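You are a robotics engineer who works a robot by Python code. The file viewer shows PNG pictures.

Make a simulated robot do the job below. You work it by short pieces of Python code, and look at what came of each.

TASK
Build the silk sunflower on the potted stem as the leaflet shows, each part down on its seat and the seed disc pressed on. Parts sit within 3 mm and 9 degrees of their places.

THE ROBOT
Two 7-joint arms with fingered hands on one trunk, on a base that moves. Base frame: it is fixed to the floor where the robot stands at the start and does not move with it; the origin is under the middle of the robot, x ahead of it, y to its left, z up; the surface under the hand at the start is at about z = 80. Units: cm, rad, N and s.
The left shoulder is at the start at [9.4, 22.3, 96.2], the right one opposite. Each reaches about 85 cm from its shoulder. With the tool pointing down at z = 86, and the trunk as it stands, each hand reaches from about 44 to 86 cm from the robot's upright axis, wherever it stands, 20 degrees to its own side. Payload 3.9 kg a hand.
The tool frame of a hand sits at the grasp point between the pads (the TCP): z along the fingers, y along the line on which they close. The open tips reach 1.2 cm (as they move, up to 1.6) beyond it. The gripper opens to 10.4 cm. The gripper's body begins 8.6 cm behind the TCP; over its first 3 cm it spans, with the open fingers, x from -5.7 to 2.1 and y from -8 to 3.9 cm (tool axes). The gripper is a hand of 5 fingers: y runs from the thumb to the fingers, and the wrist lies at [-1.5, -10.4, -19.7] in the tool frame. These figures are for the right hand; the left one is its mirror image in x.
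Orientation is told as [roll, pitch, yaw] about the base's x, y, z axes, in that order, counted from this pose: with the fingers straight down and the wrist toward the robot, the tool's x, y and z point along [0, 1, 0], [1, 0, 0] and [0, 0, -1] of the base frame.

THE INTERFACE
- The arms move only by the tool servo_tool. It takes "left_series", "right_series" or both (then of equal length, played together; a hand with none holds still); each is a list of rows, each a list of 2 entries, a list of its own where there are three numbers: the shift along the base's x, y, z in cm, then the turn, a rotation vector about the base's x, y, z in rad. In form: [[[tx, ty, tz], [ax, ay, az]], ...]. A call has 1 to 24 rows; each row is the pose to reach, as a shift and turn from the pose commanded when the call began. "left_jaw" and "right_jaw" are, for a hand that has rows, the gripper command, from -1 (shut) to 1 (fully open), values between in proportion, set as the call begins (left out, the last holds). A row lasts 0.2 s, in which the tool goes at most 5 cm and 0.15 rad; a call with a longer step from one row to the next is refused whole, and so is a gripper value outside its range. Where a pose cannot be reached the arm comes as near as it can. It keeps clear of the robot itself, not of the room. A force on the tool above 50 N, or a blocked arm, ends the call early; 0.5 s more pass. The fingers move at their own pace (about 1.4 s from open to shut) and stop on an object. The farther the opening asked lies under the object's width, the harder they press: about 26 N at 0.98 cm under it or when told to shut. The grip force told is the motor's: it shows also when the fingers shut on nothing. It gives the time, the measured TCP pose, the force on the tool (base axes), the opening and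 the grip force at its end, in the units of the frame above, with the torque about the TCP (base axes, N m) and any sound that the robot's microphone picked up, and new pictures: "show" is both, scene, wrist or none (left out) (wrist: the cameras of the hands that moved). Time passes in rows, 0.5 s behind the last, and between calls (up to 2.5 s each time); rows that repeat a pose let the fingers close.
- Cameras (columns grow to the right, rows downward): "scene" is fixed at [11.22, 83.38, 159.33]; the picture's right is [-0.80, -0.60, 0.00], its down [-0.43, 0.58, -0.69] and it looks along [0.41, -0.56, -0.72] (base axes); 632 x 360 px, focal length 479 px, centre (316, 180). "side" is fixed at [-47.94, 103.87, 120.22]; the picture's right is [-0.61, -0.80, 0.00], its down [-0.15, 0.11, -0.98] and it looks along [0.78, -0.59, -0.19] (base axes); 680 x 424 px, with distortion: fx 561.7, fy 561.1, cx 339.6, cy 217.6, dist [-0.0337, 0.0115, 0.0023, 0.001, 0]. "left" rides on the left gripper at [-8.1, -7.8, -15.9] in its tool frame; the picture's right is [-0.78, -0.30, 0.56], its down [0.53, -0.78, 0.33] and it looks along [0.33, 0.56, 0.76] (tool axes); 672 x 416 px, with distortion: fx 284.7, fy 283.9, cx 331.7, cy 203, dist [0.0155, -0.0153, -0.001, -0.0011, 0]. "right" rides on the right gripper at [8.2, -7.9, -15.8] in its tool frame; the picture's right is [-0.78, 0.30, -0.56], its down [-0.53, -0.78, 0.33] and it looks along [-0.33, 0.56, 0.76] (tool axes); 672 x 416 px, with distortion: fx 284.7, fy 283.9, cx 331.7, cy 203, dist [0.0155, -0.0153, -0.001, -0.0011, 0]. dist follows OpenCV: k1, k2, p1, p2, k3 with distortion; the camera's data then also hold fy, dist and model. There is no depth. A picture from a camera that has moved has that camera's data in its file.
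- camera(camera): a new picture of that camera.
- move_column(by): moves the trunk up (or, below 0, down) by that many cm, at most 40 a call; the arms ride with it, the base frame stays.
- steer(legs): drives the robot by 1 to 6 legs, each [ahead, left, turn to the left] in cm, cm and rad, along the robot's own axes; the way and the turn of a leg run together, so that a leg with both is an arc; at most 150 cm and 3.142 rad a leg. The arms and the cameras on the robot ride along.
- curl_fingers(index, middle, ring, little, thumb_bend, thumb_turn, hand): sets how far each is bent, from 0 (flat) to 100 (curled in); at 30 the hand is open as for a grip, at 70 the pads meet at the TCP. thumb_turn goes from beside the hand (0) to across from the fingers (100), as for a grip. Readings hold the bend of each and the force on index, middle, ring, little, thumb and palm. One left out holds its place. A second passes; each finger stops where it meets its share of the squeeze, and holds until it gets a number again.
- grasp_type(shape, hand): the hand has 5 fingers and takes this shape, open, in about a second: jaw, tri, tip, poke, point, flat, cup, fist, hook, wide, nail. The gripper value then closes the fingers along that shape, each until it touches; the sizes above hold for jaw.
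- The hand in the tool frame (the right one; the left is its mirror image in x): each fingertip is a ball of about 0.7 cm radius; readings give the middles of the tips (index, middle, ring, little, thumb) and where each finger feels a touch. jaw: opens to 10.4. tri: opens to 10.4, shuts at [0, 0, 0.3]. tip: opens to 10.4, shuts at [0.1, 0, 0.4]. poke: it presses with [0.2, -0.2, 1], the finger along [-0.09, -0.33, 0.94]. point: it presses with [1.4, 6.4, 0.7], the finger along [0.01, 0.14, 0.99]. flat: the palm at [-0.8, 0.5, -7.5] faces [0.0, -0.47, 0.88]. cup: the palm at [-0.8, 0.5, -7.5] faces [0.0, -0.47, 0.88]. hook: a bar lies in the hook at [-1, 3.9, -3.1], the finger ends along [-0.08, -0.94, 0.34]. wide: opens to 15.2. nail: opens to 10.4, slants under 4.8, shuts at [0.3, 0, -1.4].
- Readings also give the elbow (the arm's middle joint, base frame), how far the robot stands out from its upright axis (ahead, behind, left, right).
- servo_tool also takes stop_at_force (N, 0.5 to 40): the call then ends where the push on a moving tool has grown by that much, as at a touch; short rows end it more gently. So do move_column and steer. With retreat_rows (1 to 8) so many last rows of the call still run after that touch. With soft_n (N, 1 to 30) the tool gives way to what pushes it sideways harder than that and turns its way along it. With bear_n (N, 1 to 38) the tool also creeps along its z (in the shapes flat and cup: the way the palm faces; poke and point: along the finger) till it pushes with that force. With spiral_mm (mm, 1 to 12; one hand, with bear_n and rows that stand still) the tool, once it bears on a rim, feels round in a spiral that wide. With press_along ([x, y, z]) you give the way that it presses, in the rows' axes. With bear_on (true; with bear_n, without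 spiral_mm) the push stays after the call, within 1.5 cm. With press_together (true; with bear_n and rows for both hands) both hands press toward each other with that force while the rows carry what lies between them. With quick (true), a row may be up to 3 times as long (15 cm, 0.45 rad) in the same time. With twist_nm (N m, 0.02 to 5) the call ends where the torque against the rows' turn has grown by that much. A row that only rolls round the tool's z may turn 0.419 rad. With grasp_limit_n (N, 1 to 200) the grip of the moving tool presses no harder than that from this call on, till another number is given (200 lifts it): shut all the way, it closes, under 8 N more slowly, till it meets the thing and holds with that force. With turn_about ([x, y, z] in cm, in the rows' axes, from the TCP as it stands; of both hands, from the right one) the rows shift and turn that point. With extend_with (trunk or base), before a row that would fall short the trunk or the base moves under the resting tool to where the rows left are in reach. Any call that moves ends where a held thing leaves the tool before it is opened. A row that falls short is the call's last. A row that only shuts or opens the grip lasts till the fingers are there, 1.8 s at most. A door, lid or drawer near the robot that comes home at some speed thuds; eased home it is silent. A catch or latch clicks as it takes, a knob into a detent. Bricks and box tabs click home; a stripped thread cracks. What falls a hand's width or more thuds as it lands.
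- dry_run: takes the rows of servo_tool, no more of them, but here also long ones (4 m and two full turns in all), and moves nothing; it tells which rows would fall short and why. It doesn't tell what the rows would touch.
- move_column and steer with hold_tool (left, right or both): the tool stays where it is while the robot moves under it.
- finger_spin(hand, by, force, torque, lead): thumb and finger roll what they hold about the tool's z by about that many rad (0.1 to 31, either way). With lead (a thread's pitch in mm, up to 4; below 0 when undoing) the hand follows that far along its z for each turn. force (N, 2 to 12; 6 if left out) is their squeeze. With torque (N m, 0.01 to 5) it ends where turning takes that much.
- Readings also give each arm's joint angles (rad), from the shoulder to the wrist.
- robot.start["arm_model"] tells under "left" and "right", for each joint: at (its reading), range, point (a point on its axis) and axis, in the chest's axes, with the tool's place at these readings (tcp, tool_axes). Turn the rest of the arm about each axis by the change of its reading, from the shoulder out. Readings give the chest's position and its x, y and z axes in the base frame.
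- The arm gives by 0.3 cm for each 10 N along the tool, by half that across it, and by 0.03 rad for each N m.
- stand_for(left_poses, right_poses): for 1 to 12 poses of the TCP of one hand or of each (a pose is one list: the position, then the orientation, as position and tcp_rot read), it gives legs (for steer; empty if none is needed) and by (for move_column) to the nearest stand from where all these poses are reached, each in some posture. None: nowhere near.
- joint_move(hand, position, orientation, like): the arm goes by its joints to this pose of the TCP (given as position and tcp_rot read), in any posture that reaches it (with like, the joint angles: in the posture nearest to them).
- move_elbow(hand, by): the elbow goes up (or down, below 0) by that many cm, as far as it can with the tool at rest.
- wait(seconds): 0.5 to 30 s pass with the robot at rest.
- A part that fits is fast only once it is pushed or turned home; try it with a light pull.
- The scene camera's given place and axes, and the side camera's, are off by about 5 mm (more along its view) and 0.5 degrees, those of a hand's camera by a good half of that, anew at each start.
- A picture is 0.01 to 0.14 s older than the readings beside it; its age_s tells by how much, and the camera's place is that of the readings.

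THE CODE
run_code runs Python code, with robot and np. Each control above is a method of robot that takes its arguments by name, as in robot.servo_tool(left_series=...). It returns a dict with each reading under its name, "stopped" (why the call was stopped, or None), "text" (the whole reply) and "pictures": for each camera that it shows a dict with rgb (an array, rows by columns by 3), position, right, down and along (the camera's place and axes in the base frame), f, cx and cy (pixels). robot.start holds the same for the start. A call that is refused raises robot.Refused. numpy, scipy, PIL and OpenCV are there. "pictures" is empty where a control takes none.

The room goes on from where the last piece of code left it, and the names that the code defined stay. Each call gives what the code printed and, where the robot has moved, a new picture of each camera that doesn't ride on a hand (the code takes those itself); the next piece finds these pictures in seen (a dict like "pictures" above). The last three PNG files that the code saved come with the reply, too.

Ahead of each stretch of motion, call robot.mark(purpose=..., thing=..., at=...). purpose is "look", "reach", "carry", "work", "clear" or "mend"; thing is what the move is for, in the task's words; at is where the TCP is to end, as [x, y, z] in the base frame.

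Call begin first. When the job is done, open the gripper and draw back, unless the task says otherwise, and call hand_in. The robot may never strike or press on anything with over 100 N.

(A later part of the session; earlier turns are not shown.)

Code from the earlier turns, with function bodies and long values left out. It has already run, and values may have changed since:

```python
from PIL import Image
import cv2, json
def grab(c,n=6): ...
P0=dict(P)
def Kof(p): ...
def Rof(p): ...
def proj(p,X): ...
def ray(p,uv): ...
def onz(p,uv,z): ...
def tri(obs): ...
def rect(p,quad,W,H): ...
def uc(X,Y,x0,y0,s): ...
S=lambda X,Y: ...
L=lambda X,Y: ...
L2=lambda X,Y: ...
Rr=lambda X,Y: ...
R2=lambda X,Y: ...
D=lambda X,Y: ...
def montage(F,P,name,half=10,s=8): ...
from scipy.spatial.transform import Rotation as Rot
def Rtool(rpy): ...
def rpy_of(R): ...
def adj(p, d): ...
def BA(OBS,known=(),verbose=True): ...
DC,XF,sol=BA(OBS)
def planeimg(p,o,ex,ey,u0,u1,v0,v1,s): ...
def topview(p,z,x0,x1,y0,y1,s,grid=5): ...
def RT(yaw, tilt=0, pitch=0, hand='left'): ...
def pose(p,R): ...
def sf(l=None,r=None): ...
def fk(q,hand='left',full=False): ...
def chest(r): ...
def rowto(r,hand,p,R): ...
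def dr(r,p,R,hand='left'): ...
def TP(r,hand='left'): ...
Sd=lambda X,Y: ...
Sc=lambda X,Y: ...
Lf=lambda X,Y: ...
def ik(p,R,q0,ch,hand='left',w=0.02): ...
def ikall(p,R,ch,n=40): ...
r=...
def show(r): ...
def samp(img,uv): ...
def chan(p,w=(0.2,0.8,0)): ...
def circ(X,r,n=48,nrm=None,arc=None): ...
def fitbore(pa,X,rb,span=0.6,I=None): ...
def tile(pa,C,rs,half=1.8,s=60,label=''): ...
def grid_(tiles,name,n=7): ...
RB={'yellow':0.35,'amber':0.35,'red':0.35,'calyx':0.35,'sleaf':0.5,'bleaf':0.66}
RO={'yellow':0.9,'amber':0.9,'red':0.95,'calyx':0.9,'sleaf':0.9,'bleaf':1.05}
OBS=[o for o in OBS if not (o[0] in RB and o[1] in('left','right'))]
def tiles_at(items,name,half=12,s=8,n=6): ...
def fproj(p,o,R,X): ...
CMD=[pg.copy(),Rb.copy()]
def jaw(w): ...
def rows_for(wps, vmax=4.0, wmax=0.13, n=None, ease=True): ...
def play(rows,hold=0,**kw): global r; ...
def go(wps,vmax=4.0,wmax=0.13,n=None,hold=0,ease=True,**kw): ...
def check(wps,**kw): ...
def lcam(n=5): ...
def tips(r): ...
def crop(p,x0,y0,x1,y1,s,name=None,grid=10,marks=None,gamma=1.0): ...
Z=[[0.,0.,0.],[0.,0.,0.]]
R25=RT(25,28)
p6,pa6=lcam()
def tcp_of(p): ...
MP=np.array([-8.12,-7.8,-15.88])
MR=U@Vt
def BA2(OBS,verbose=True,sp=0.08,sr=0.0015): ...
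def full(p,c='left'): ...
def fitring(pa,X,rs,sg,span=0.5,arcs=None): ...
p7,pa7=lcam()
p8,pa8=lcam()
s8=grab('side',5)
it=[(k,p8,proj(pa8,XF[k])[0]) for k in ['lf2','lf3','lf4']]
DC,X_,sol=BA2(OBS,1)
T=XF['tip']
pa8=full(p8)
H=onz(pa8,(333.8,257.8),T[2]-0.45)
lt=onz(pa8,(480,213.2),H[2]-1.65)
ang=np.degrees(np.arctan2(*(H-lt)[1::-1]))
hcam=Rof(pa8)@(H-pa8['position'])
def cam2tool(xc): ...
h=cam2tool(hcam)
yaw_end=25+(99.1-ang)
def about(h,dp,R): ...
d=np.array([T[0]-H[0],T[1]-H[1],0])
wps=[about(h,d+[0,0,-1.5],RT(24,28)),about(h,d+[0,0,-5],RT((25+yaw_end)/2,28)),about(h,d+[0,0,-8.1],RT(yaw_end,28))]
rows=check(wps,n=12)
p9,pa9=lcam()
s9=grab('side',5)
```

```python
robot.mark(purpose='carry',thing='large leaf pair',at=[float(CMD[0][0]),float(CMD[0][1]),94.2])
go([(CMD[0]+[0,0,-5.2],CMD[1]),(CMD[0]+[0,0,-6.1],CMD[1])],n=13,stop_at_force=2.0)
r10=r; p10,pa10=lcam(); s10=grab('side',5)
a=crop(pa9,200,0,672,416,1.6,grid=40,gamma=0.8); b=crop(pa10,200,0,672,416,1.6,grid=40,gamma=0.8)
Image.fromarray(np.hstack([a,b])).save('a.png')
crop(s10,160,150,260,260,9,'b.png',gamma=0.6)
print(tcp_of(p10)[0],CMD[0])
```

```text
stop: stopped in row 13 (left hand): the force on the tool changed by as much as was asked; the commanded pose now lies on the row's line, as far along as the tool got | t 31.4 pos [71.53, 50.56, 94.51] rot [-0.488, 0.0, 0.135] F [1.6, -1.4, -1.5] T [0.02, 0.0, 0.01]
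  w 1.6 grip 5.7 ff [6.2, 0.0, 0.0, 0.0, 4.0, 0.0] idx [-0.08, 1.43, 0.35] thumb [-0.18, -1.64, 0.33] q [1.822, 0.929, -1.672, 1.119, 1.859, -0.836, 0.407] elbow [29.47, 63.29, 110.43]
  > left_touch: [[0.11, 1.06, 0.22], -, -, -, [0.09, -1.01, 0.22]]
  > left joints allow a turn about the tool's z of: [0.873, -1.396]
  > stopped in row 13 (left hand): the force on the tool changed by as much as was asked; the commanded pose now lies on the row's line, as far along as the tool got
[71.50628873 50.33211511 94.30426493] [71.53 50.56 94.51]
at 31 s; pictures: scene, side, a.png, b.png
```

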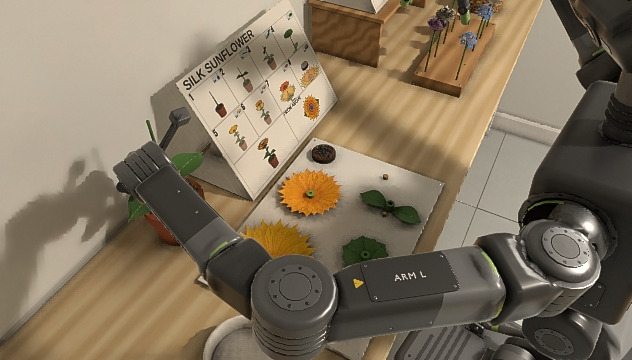

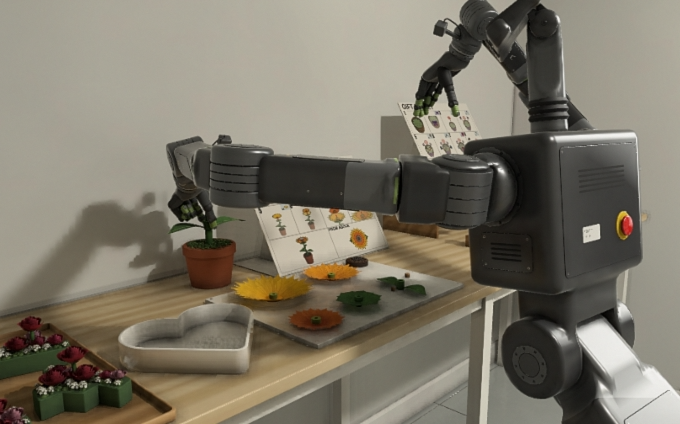

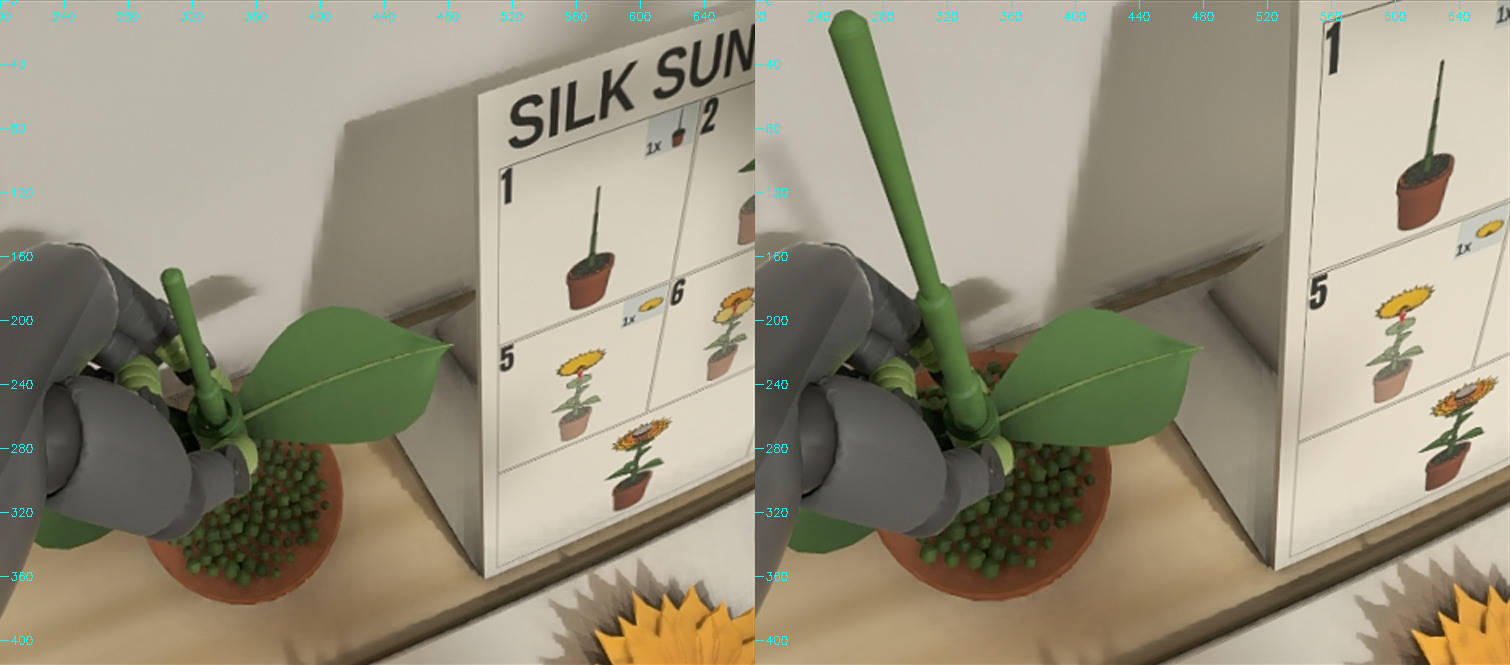

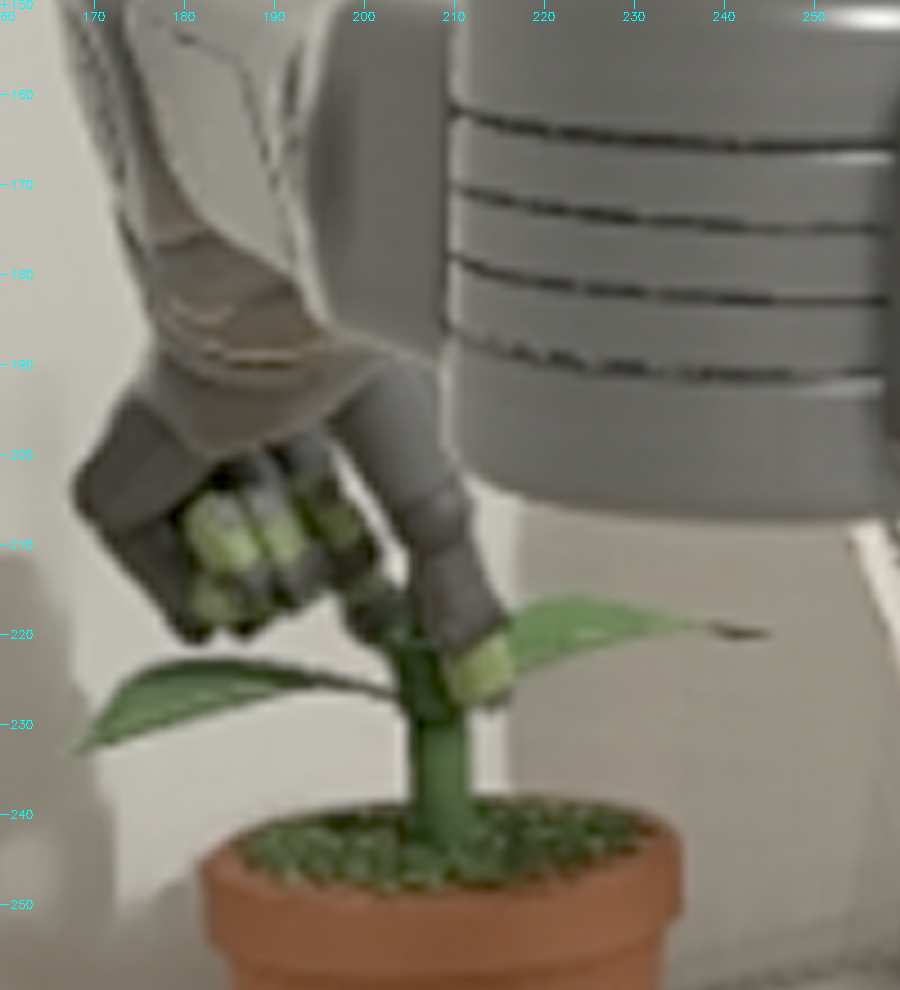

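```python
CMD[1]=RT(yaw_end,28); CMD[0]=np.array([71.61,50.46,94.4])
Rs=RT(-120,25); hs=XF['sleaf'].copy()
c0=CMD[0].copy(); up=-CMD[1][:,2]
wps=[(c0+up*4+[0,0,0],CMD[1]),(c0+up*8+[-1.5,0.5,0],CMD[1]),([60,53,103],RT(0,28)),([50,39,100],RT(-50,26)),([41,24,93],RT(-108,25)),(hs+[0,0,6],Rs)]
rows=check(wps,vmax=4.3,wmax=0.14)
print(len(rows))
for w in rows[::2]:
    R=Rot.from_rotvec(w[1]).as_matrix()@CMD[1]; print((c0+w[0]).round(1),np.degrees(rpy_of(R)).round(0))
```

```text
21 rows: every row is in reach
21
[71.5 51.4 96.3] [-28.   0.   8.]
[ 67.8  54.6 102.1] [-28.   0.   7.]
[ 59.6  52.8 103. ] [-28.  -0.  -1.]
[ 55.1  48.5 102.3] [-27.  -0. -16.]
[ 52.7  44.  101.3] [-27.  -0. -32.]
[ 50.3  39.5 100.2] [-26.  -0. -48.]
[47.7 35.4 98.9] [-26.  -0. -64.]
[45.3 31.4 97.3] [-25.  -0. -80.]
[42.9 27.4 95.2] [-25.  -0. -95.]
[40.5 23.  92.1] [ -25.    0. -111.]
[39.  20.3 88.8] [ -25.    0. -120.]
at 31 s; pictures: scene, side
```

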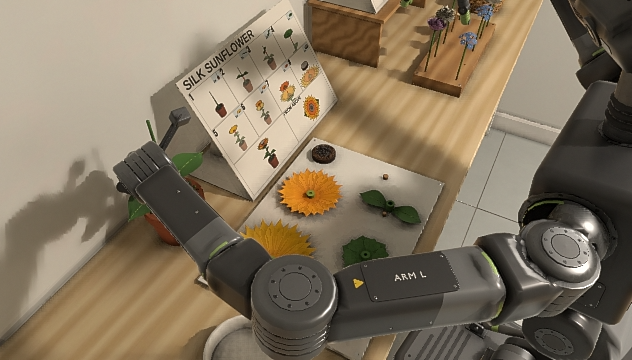

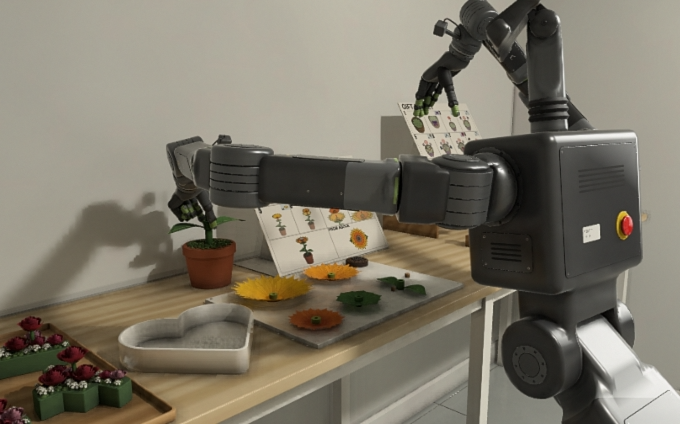

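```python
robot.mark(purpose='clear',thing='large leaf pair',at=[64.0,54.5,103.0])
rows=rows_for([(c0+up*4,CMD[1]),(c0+up*8+[-1,0.5,0],CMD[1]),([64,54.5,103],RT(5,28))],vmax=3.3)
play([Z]*3+rows,left_jaw=jaw(3.8))
p11,pa11=lcam()
robot.mark(purpose='reach',thing='small leaf pair',at=[float(hs[0]),float(hs[1]),82.6])
if r['stopped'] is None:
    go([([57,50,102.6],RT(-12,27)),([50,39,100],RT(-50,26)),([41.5,24.5,93],RT(-108,25)),(hs+[0.2,0,5.5],Rs)],vmax=4.3,wmax=0.14)
r12=r; p12,pa12=lcam(); s12=grab('side',5); sc12=grab('scene',5)
crop(pa11,0,0,672,416,2,'a.png',grid=40,gamma=0.8)
crop(pa12,0,0,672,416,2,'b.png',grid=40,gamma=0.8,marks=proj(pa12,np.array(list(XF.values()))))
Image.fromarray(np.hstack([crop(s12,160,150,260,295,6,gamma=0.7),crop(sc12,110,110,230,255,6,gamma=0.7)])).save('c.png')
```

```text
stop: None | t 35.1 pos [64.04, 54.29, 103.1] rot [-0.49, -0.003, 0.09] F [0.7, -0.4, 0.1] T [0.04, 0.04, -0.01]
  w 3.59 grip 0.0 ff [0.0, 0.1, 0.1, 0.0, 0.2, 0.0] idx [0.02, 2.58, 0.35] thumb [0.02, -2.66, 0.33] q [1.946, 1.138, -1.573, 1.312, 1.843, -1.058, 0.405] elbow [23.33, 67.17, 112.59]
  > left joints allow a turn about the tool's z of: [1.222, -1.92]
stop: None | t 39.9 pos [39.18, 20.53, 88.35] rot [-0.438, 0.002, -2.094] F [0.6, 0.3, 0.4] T [0.01, 0.01, -0.01]
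  w 3.59 grip 0.1 ff [0.0, 0.0, 0.0, 0.0, 0.0, 0.0] idx [0.02, 2.58, 0.35] thumb [0.02, -2.66, 0.33] q [1.604, 0.475, -1.532, 1.611, 2.248, -1.501, -0.838] elbow [38.23, 51.24, 105.73]
  > left joints allow a turn about the tool's z of: [1.92, -4.189]
at 40 s; pictures: scene, side, a.png, b.png, c.png
```

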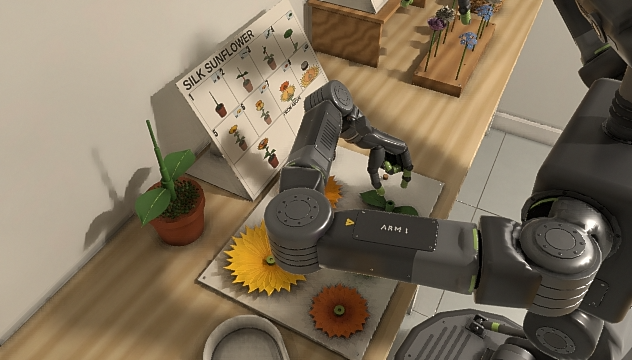

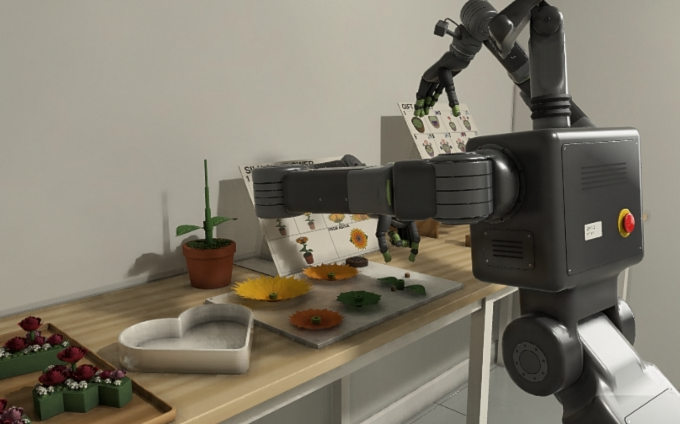

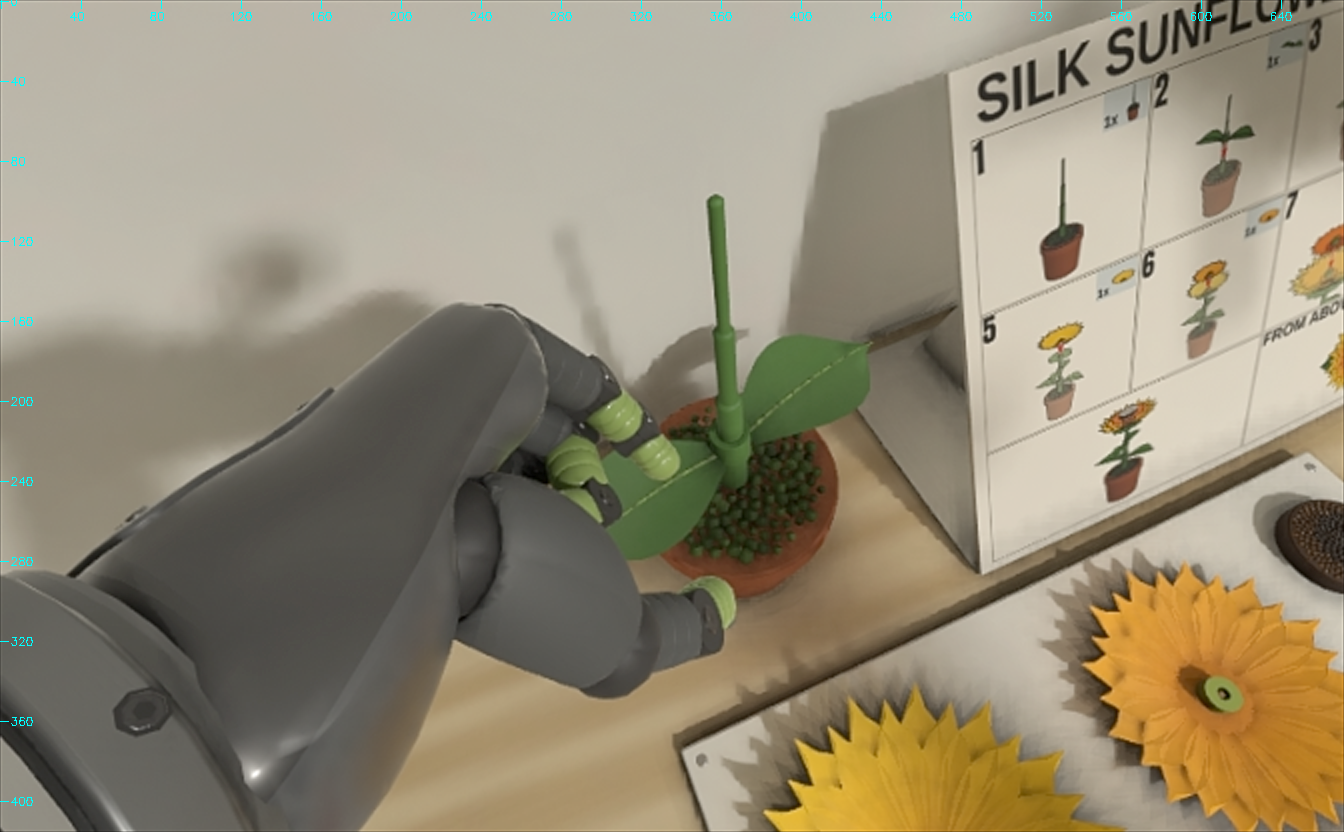

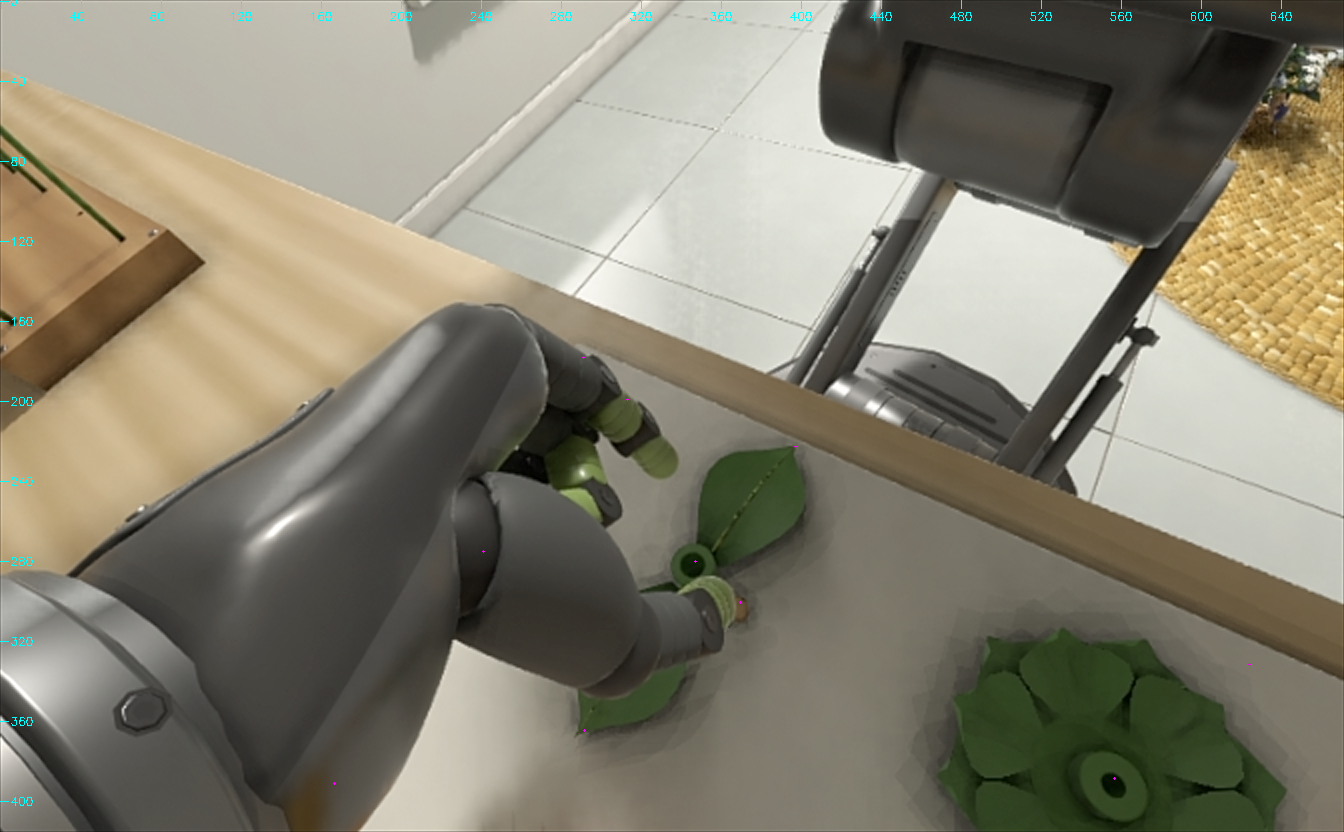

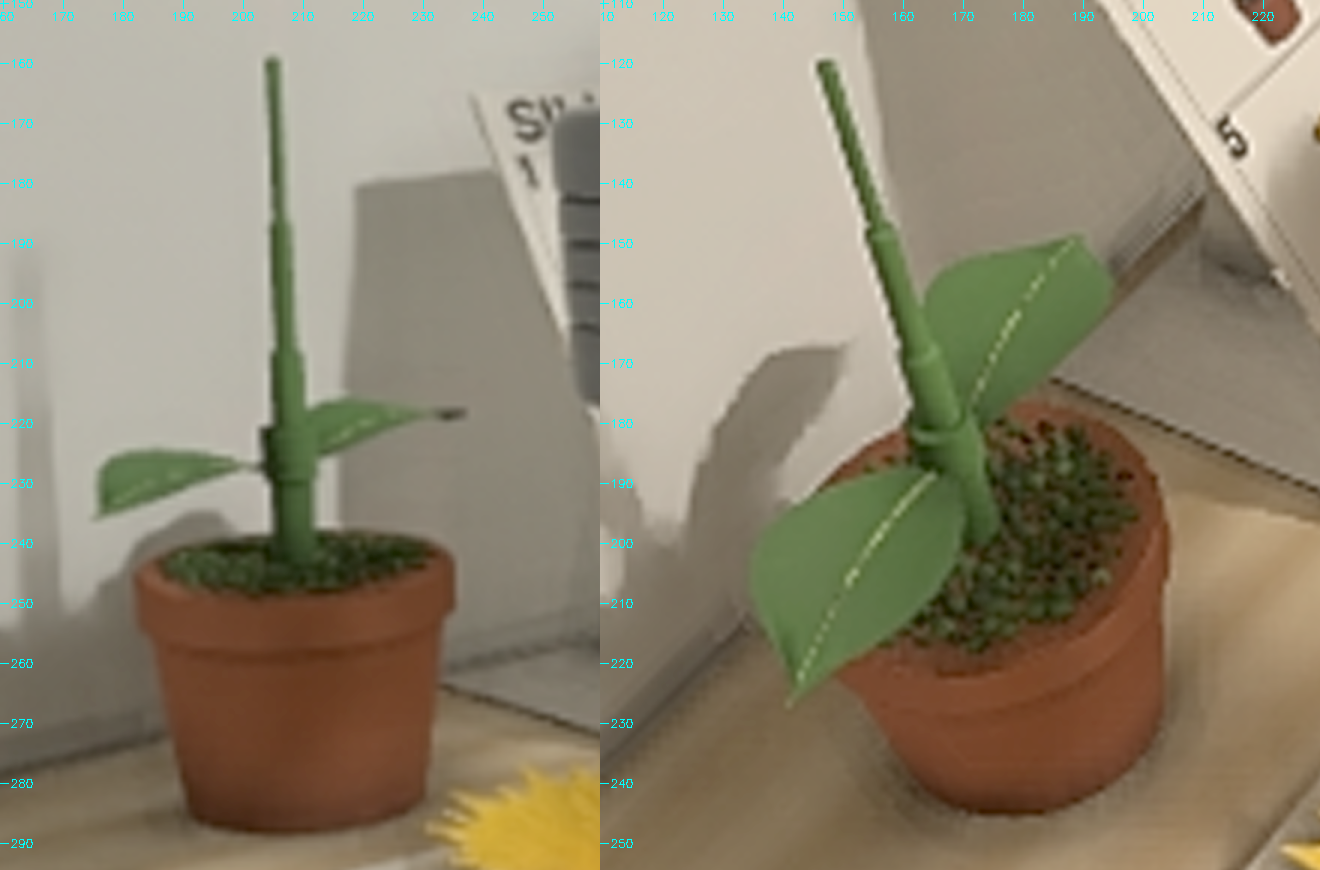

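```python
print(r['chest position'])
SC=lambda p:adj(p,DC['scene']); SD=lambda p:adj(p,DC['side'])
a=lambda X,Y:uc(X,Y,160,150,6); b=lambda X,Y:uc(X-600,Y,110,110,6)
t1,res=tri([(SD(s12),a(95,519)),(SC(sc12),b(789,707))]); print(t1,res)
t2,res=tri([(SD(s12),a(437,414)),(SC(sc12),b(1083,235)),(pa11,(436,171))]); print(t2,res)
print('axis',np.degrees(np.arctan2(*(t1-t2)[1::-1])),np.linalg.norm(t1-t2),(t1+t2)/2)
def shift(pA,pB,box):
    x0,y0,x1,y1=box
    A=cv2.cvtColor(pA['f32'],cv2.COLOR_RGB2GRAY)[y0:y1,x0:x1]; B=cv2.cvtColor(pB['f32'],cv2.COLOR_RGB2GRAY)[y0:y1,x0:x1]
    def cen(I):
        bg=np.median(np.hstack([I[:,:2],I[:,-2:]]),1,keepdims=True); w=np.clip(1-I/bg-0.1,0,None); return ((w*np.arange(I.shape[1])).sum(1)/w.sum(1)).mean()+x0
    return cen(A),cen(B)
print('side stem x',shift(P0['side'],s12,(197,162,214,184)))
def gcen(p,box):
    x0,y0,x1,y1=box; I=p['f32'][y0:y1,x0:x1]; w=np.clip(I[...,1]/(I[...,0]+1)-1.0,0,None); return ((w*np.arange(I.shape[1])).sum(1)/w.sum(1)).mean()+x0
print('scene stem x',gcen(P0['scene'],(140,123,162,144)),gcen(sc12,(140,123,162,144)))
Image.fromarray(np.hstack([crop(P0['scene'],130,110,215,255,7,gamma=0.7),crop(sc12,130,110,215,255,7,gamma=0.7)])).save('c.png')
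it=[(k+'11',p11,proj(pa11,XF[k])[0]) for k in ['tip','lf1','lf2','lf3','lf4','sc1','sc2']]+[(k+'9',p9,proj(pa9,XF[k])[0]) for k in ['tip','lf1','lf2','lf4']]+[(k+'10',p10,proj(pa10,XF[k])[0]) for k in ['tip','lf1','lf2','lf4']]
tiles_at(it,'b.png',half=16,s=9,n=5)
```

```text
[4.29, 15.96, 109.01]
[67.22154765 60.18638685 93.22125704] [array([-0.5,  0.1]), array([ 0.6, -0.3])]
[75.46448943 41.48949015 93.67136522] [array([ 3.1, -0.5]), array([-1.6,  0.1]), array([-4.3,  1. ])]
axis 113.7913482686125 20.43826394103965 [71.34301854 50.8379385  93.44631113]
side stem x (np.float64(205.47156955849644), np.float64(205.46122832830613))
scene stem x 151.25034052337222 151.23340639455557
at 40 s; pictures: c.png, b.png
```

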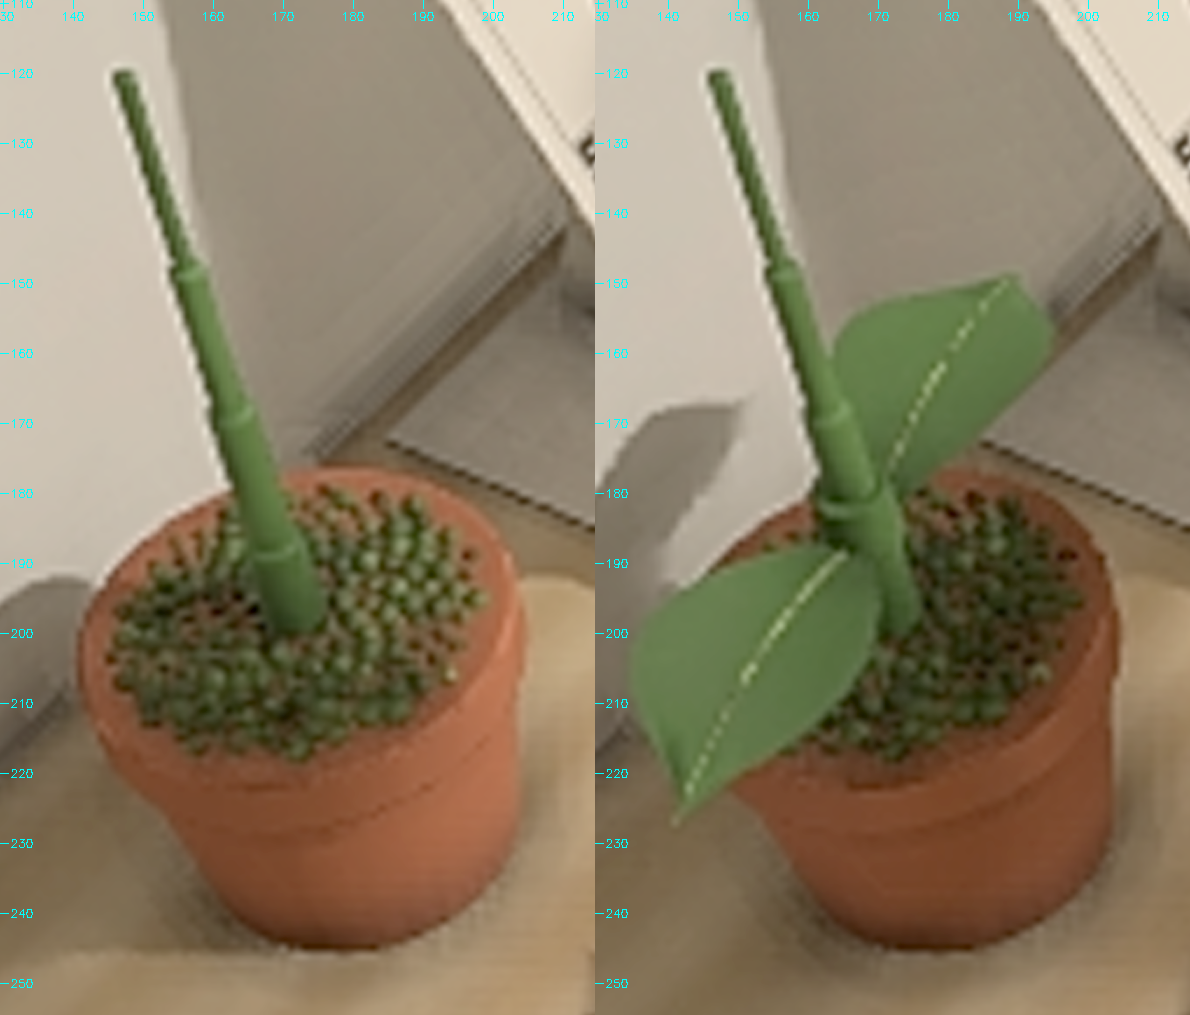

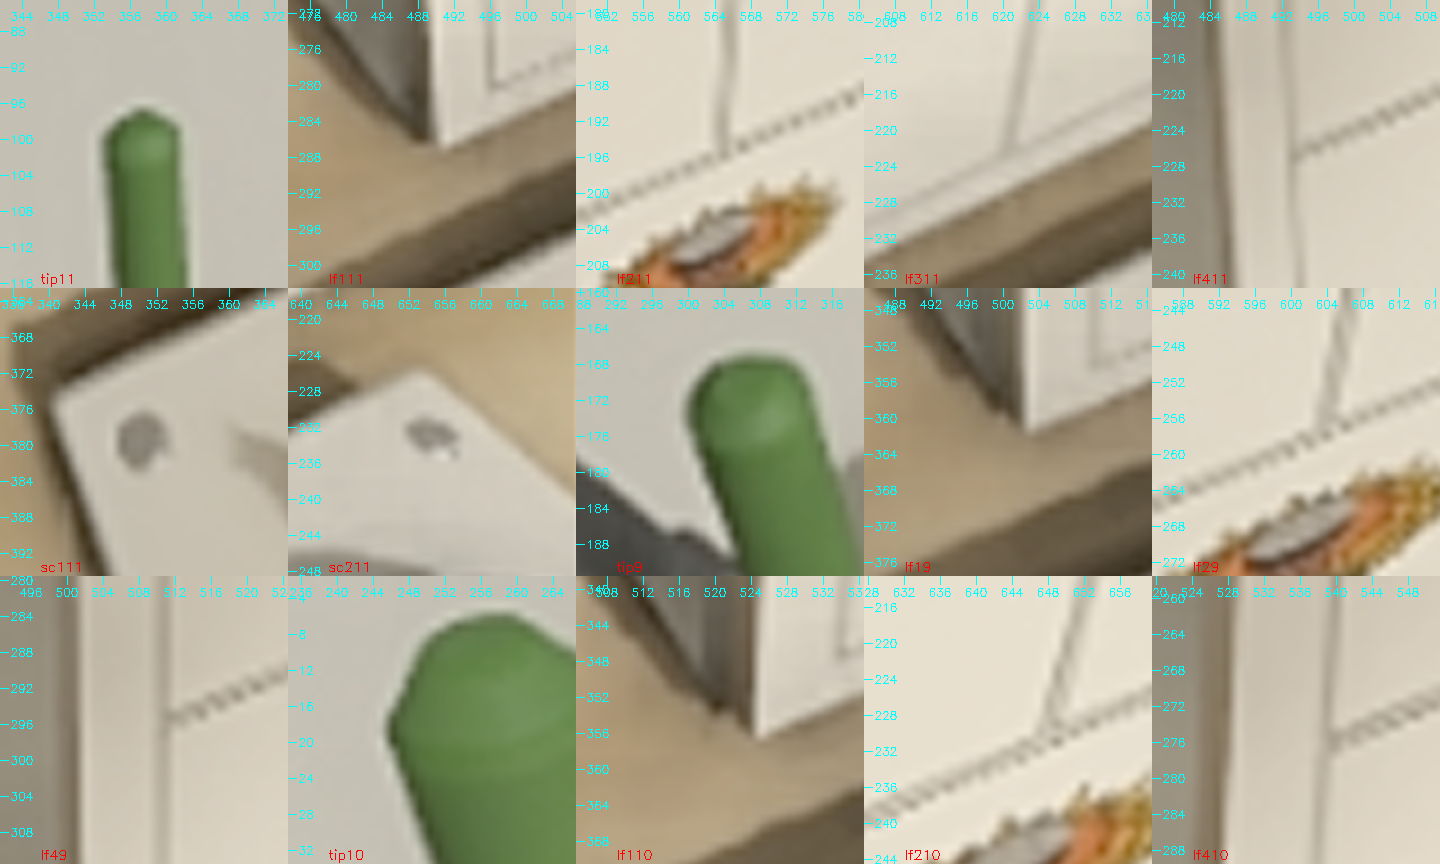

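```python
for k,uv in {'tip':(357.3,100.3),'lf1':(490.3,287.0),'lf2':(564.8,195.5),'lf3':(620.8,222.6),'lf4':(493.2,227.3),'sc1':(350.4,379.6),'sc2':(654.6,233.2)}.items(): OBS.append((k,'left',p11,np.array(uv),0.5 if k.startswith(('sc','lf1')) else 0.3))
for k,uv in {'tip':(306.8,172.8),'lf1':(502.8,361.6),'lf2':(604.0,257.3),'lf4':(510.8,295.5)}.items(): OBS.append((k,'left',p9,np.array(uv),0.5 if k.startswith(('tip','lf1')) else 0.3))
tl=[]
for p,pa_,k in [(p11,pa11,'amber'),(p12,pa12,'sleaf'),(p12,pa12,'calyx')]:
    C,uv,s_=fitbore(pa_,XF[k],RB[k],0.4); print(k,C.round(2),s_); tl.append(tile(pa_,C,[RB[k],RO[k]],label=k)); OBS.append((k,'left',p,uv,0.3))
grid_(tl,'a.png',3)
DC,X_,sol=BA2(OBS,1); XF.update(X_)
for p in [p6,p7,p8,p9,p11,p12]: print(p['e'].round(3))
pa12=full(p12); print(tcp_of(p12)[0],CMD[0],r['left_position'])
crop(pa12,300,200,420,340,7,'b.png',gamma=0.6,marks=np.vstack([proj(pa12,tips(r)),proj(pa12,circ(XF['peg'],0.4,12))]))
```

```text
amber [54.8  27.62 81.88] 1.023947022138449
sleaf [39.2  20.36 82.82] 0.8930958561073306
calyx [36.22 34.76 82.94] 0.9623112600490739
scene [-0.4388 -0.3161 -0.4335 -0.0032 -0.0014 -0.0066] [0.249 0.271 0.189 0.003 0.003 0.002]
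side [0.1906 0.2177 0.5865 0.0006 0.0023 0.0027] [0.276 0.328 0.269 0.002 0.002 0.003]
left [-0.0073 -0.1685  0.6337  0.0003  0.0017  0.0043] [0.098 0.105 0.15  0.002 0.002 0.002]
right [ 0.5206  0.0413 -0.0743  0.0011  0.0016 -0.0023] [0.192 0.178 0.156 0.003 0.003 0.003]
amber [54.96 27.57 81.97] [0.06 0.06 0.21]
bleaf [44.62 12.78 82.94] [0.07 0.07 0.23]
calyx [36.08 34.67 83.  ] [0.05 0.06 0.2 ]
peg [39.01 22.5  81.75] [0.07 0.06 0.22]
red [33.62 46.93 81.97] [0.05 0.07 0.2 ]
sleaf [39.06 20.32 82.89] [0.06 0.06 0.21]
tip [ 71.56  50.47 108.91] [0.09 0.08 0.19]
yellow [50.48 46.1  81.96] [0.07 0.06 0.21]
rms 0.563214278065836
[ 0.044  0.025  0.036 -0.    -0.     0.   ]
[ 0.04   0.042 -0.124 -0.001  0.002  0.   ]
[-0.101 -0.133 -0.013  0.001  0.    -0.001]
[-0.067  0.059  0.061 -0.    -0.001  0.   ]
[ 0.074 -0.028  0.059  0.001  0.    -0.001]
[ 0.055 -0.078  0.038  0.001  0.    -0.   ]
[39.27701318 20.47129158 88.25438642] [39.20290357 20.34060803 88.32075529] [39.18, 20.53, 88.35]
at 40 s; pictures: a.png, b.png
```

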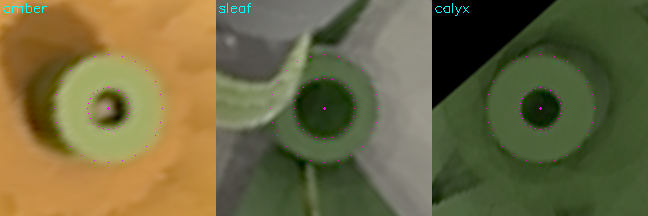

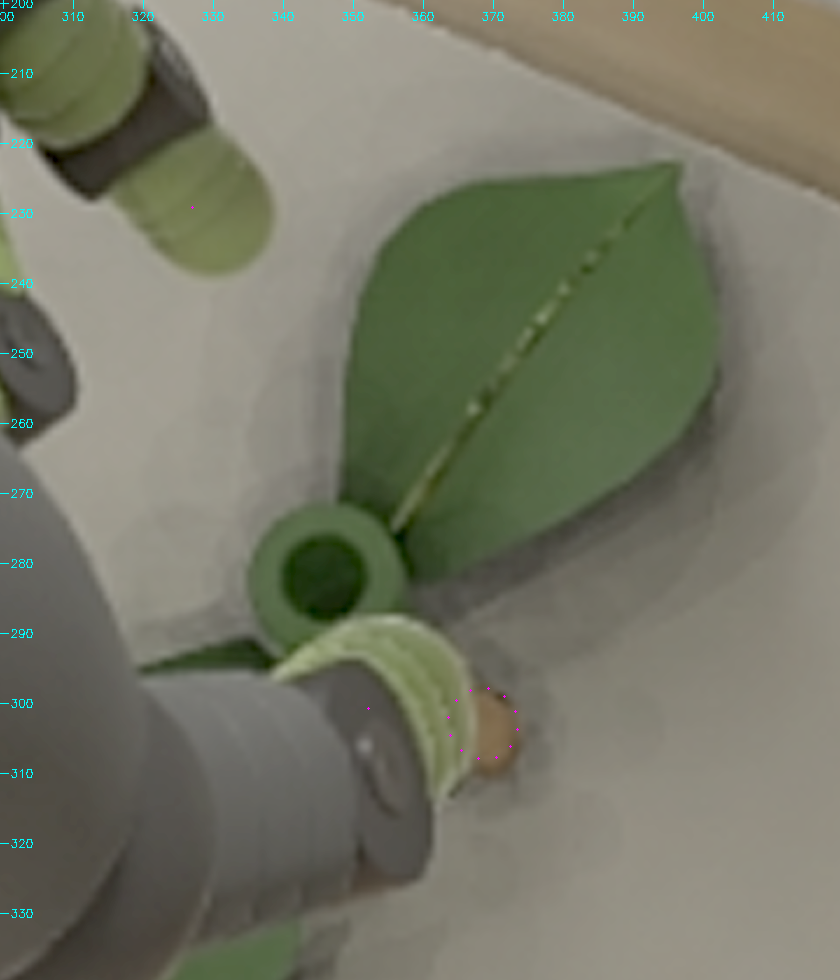

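```python
def intool(pa,X): return cam2tool(Rof(pa)@(np.array(X)-pa['position']))
G=np.array([-0.05,-0.03,0.37])
hs=XF['sleaf']; ht=intool(pa12,hs-[0,0,0.58]); dp=CMD[1]@(ht-G); print(dp)
robot.mark(purpose='reach',thing='small leaf pair',at=[float(v) for v in CMD[0]+dp])
go([(CMD[0]+dp*[1,1,0.6],Rs),(CMD[0]+dp,Rs)],n=5,left_jaw=jaw(3.1))
r13=r; p13,pa13=lcam()
C,uv,s_=fitbore(pa13,hs,0.5,0.4); ht=intool(pa13,C-[0,0,0.58]); print(C.round(2),'err',(CMD[1]@(ht-G)).round(2),'tool',ht.round(2))
crop(pa13,290,190,410,330,7,'a.png',gamma=0.6,marks=np.vstack([proj(pa13,tips(r)),proj(pa13,circ(C,0.5,12)),proj(pa13,C-[0,0,0.58])]))
```

```text
[ 0.07169302 -0.26003363 -5.63811994]
stop: None | t 41.2 pos [39.27, 20.17, 82.83] rot [-0.438, 0.003, -2.095] F [0.1, -0.4, 0.2] T [-0.01, 0.01, 0.03]
  w 3.05 grip 0.0 ff [0.1, 0.1, 0.1, 0.0, 0.1, 0.0] idx [0.04, 2.22, 0.37] thumb [-0.03, -2.3, 0.33] q [1.518, 0.452, -1.585, 1.569, 2.176, -1.443, -0.908] elbow [38.13, 50.77, 103.44]
  > left joints allow a turn about the tool's z of: [2.094, -4.189]
[38.69 20.2  82.89] err [-0.47 -0.07  0.08] tool [-0.43  0.26  0.45]
at 41 s; pictures: scene, side, a.png
```

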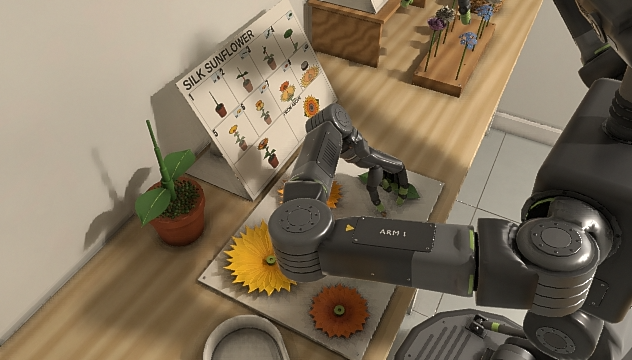

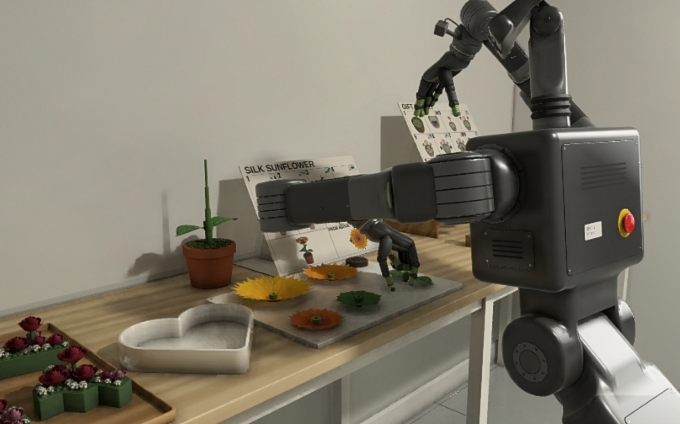

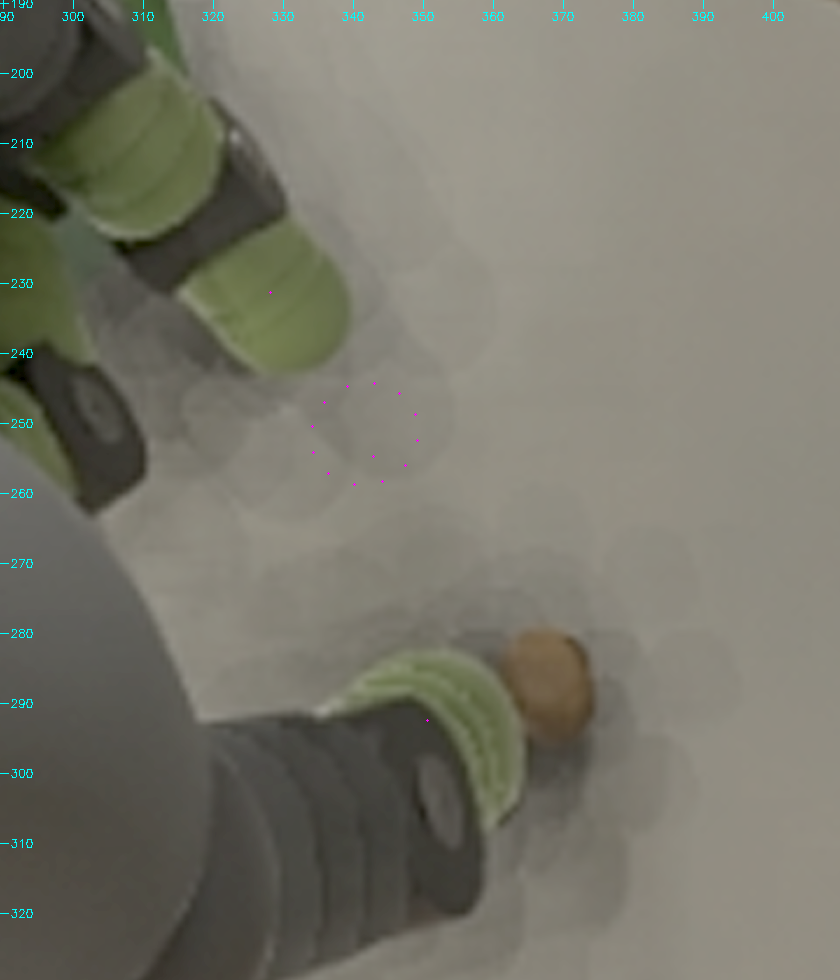

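```python
print(r['text'])
pr=grab('right',5); sc=grab('scene',5); sd=grab('side',5)
crop(pr,40,180,280,390,5.5,'a.png',gamma=0.6,grid=20)
Image.fromarray(np.vstack([crop(sc,340,140,460,230,8,gamma=0.6),crop(sd,350,240,470,310,8,gamma=0.6)])).save('b.png')
crop(pa13,0,0,672,416,2,'c.png',grid=40,gamma=0.6)
```

```text
time: 41.2
left_position: [39.27, 20.17, 82.83]
left_tcp_rot: [-0.438, 0.003, -2.095]
left_wrist_force: [0.1, -0.4, 0.2]
left_ft_torque: [-0.01, 0.01, 0.03]
left_gripper_width: 3.05
left_finger_force: 0.0
left_shape: tip
left_bend: [57.0, 93.0, 95.0, 96.0, 58.0, 100.0]
left_finger forces: [0.1, 0.1, 0.1, 0.0, 0.1, 0.0]
left_fingertips: [[0.04, 2.22, 0.37], [0.88, -0.37, -4.9], [2.5, -0.72, -5.61], [3.64, -0.8, -6.18], [-0.03, -2.3, 0.33]]
left_joint angles: [1.518, 0.452, -1.585, 1.569, 2.176, -1.443, -0.908]
left_elbow: [38.13, 50.77, 103.44]
right_position: [43.43, 5.78, 119.54]
right_tcp_rot: [0.001, 0.0, -0.002]
right_wrist_force: [0.2, -0.4, -0.2]
right_ft_torque: [-0.02, -0.01, 0.02]
right_gripper_width: 10.37
right_finger_force: 0.0
right_shape: jaw
right_bend: [30.0, 30.0, 30.0, 30.0, 30.0, 97.0]
right_finger forces: [0.1, 0.1, 0.0, 0.1, 0.0, 0.0]
right_fingertips: [[0.49, 5.83, 0.38], [-1.13, 5.91, 0.38], [-2.73, 5.93, 0.03], [-4.31, 5.68, -1.92], [0.12, -5.93, 0.16]]
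right_joint angles: [2.211, 0.534, -1.087, 1.862, -1.56, 2.0, -1.838]
right_elbow: [33.11, -21.61, 123.41]
left joints allow a turn about the tool's z of: [2.094, -4.189]
trunk travel left (down, up): [-20.7, 18.4]
robot x, y, heading: [3.53, 15.78, -0.002]
stands out: [55.7, 41.2, 41.3, 44.8]
chest position: [4.3, 15.95, 109.01]
chest axes: [[0.9921, -0.0024, -0.1252], [0.0024, 1.0, 0.0002], [0.1252, -0.0005, 0.9921]]
at 41 s; pictures: a.png, b.png, c.png
```

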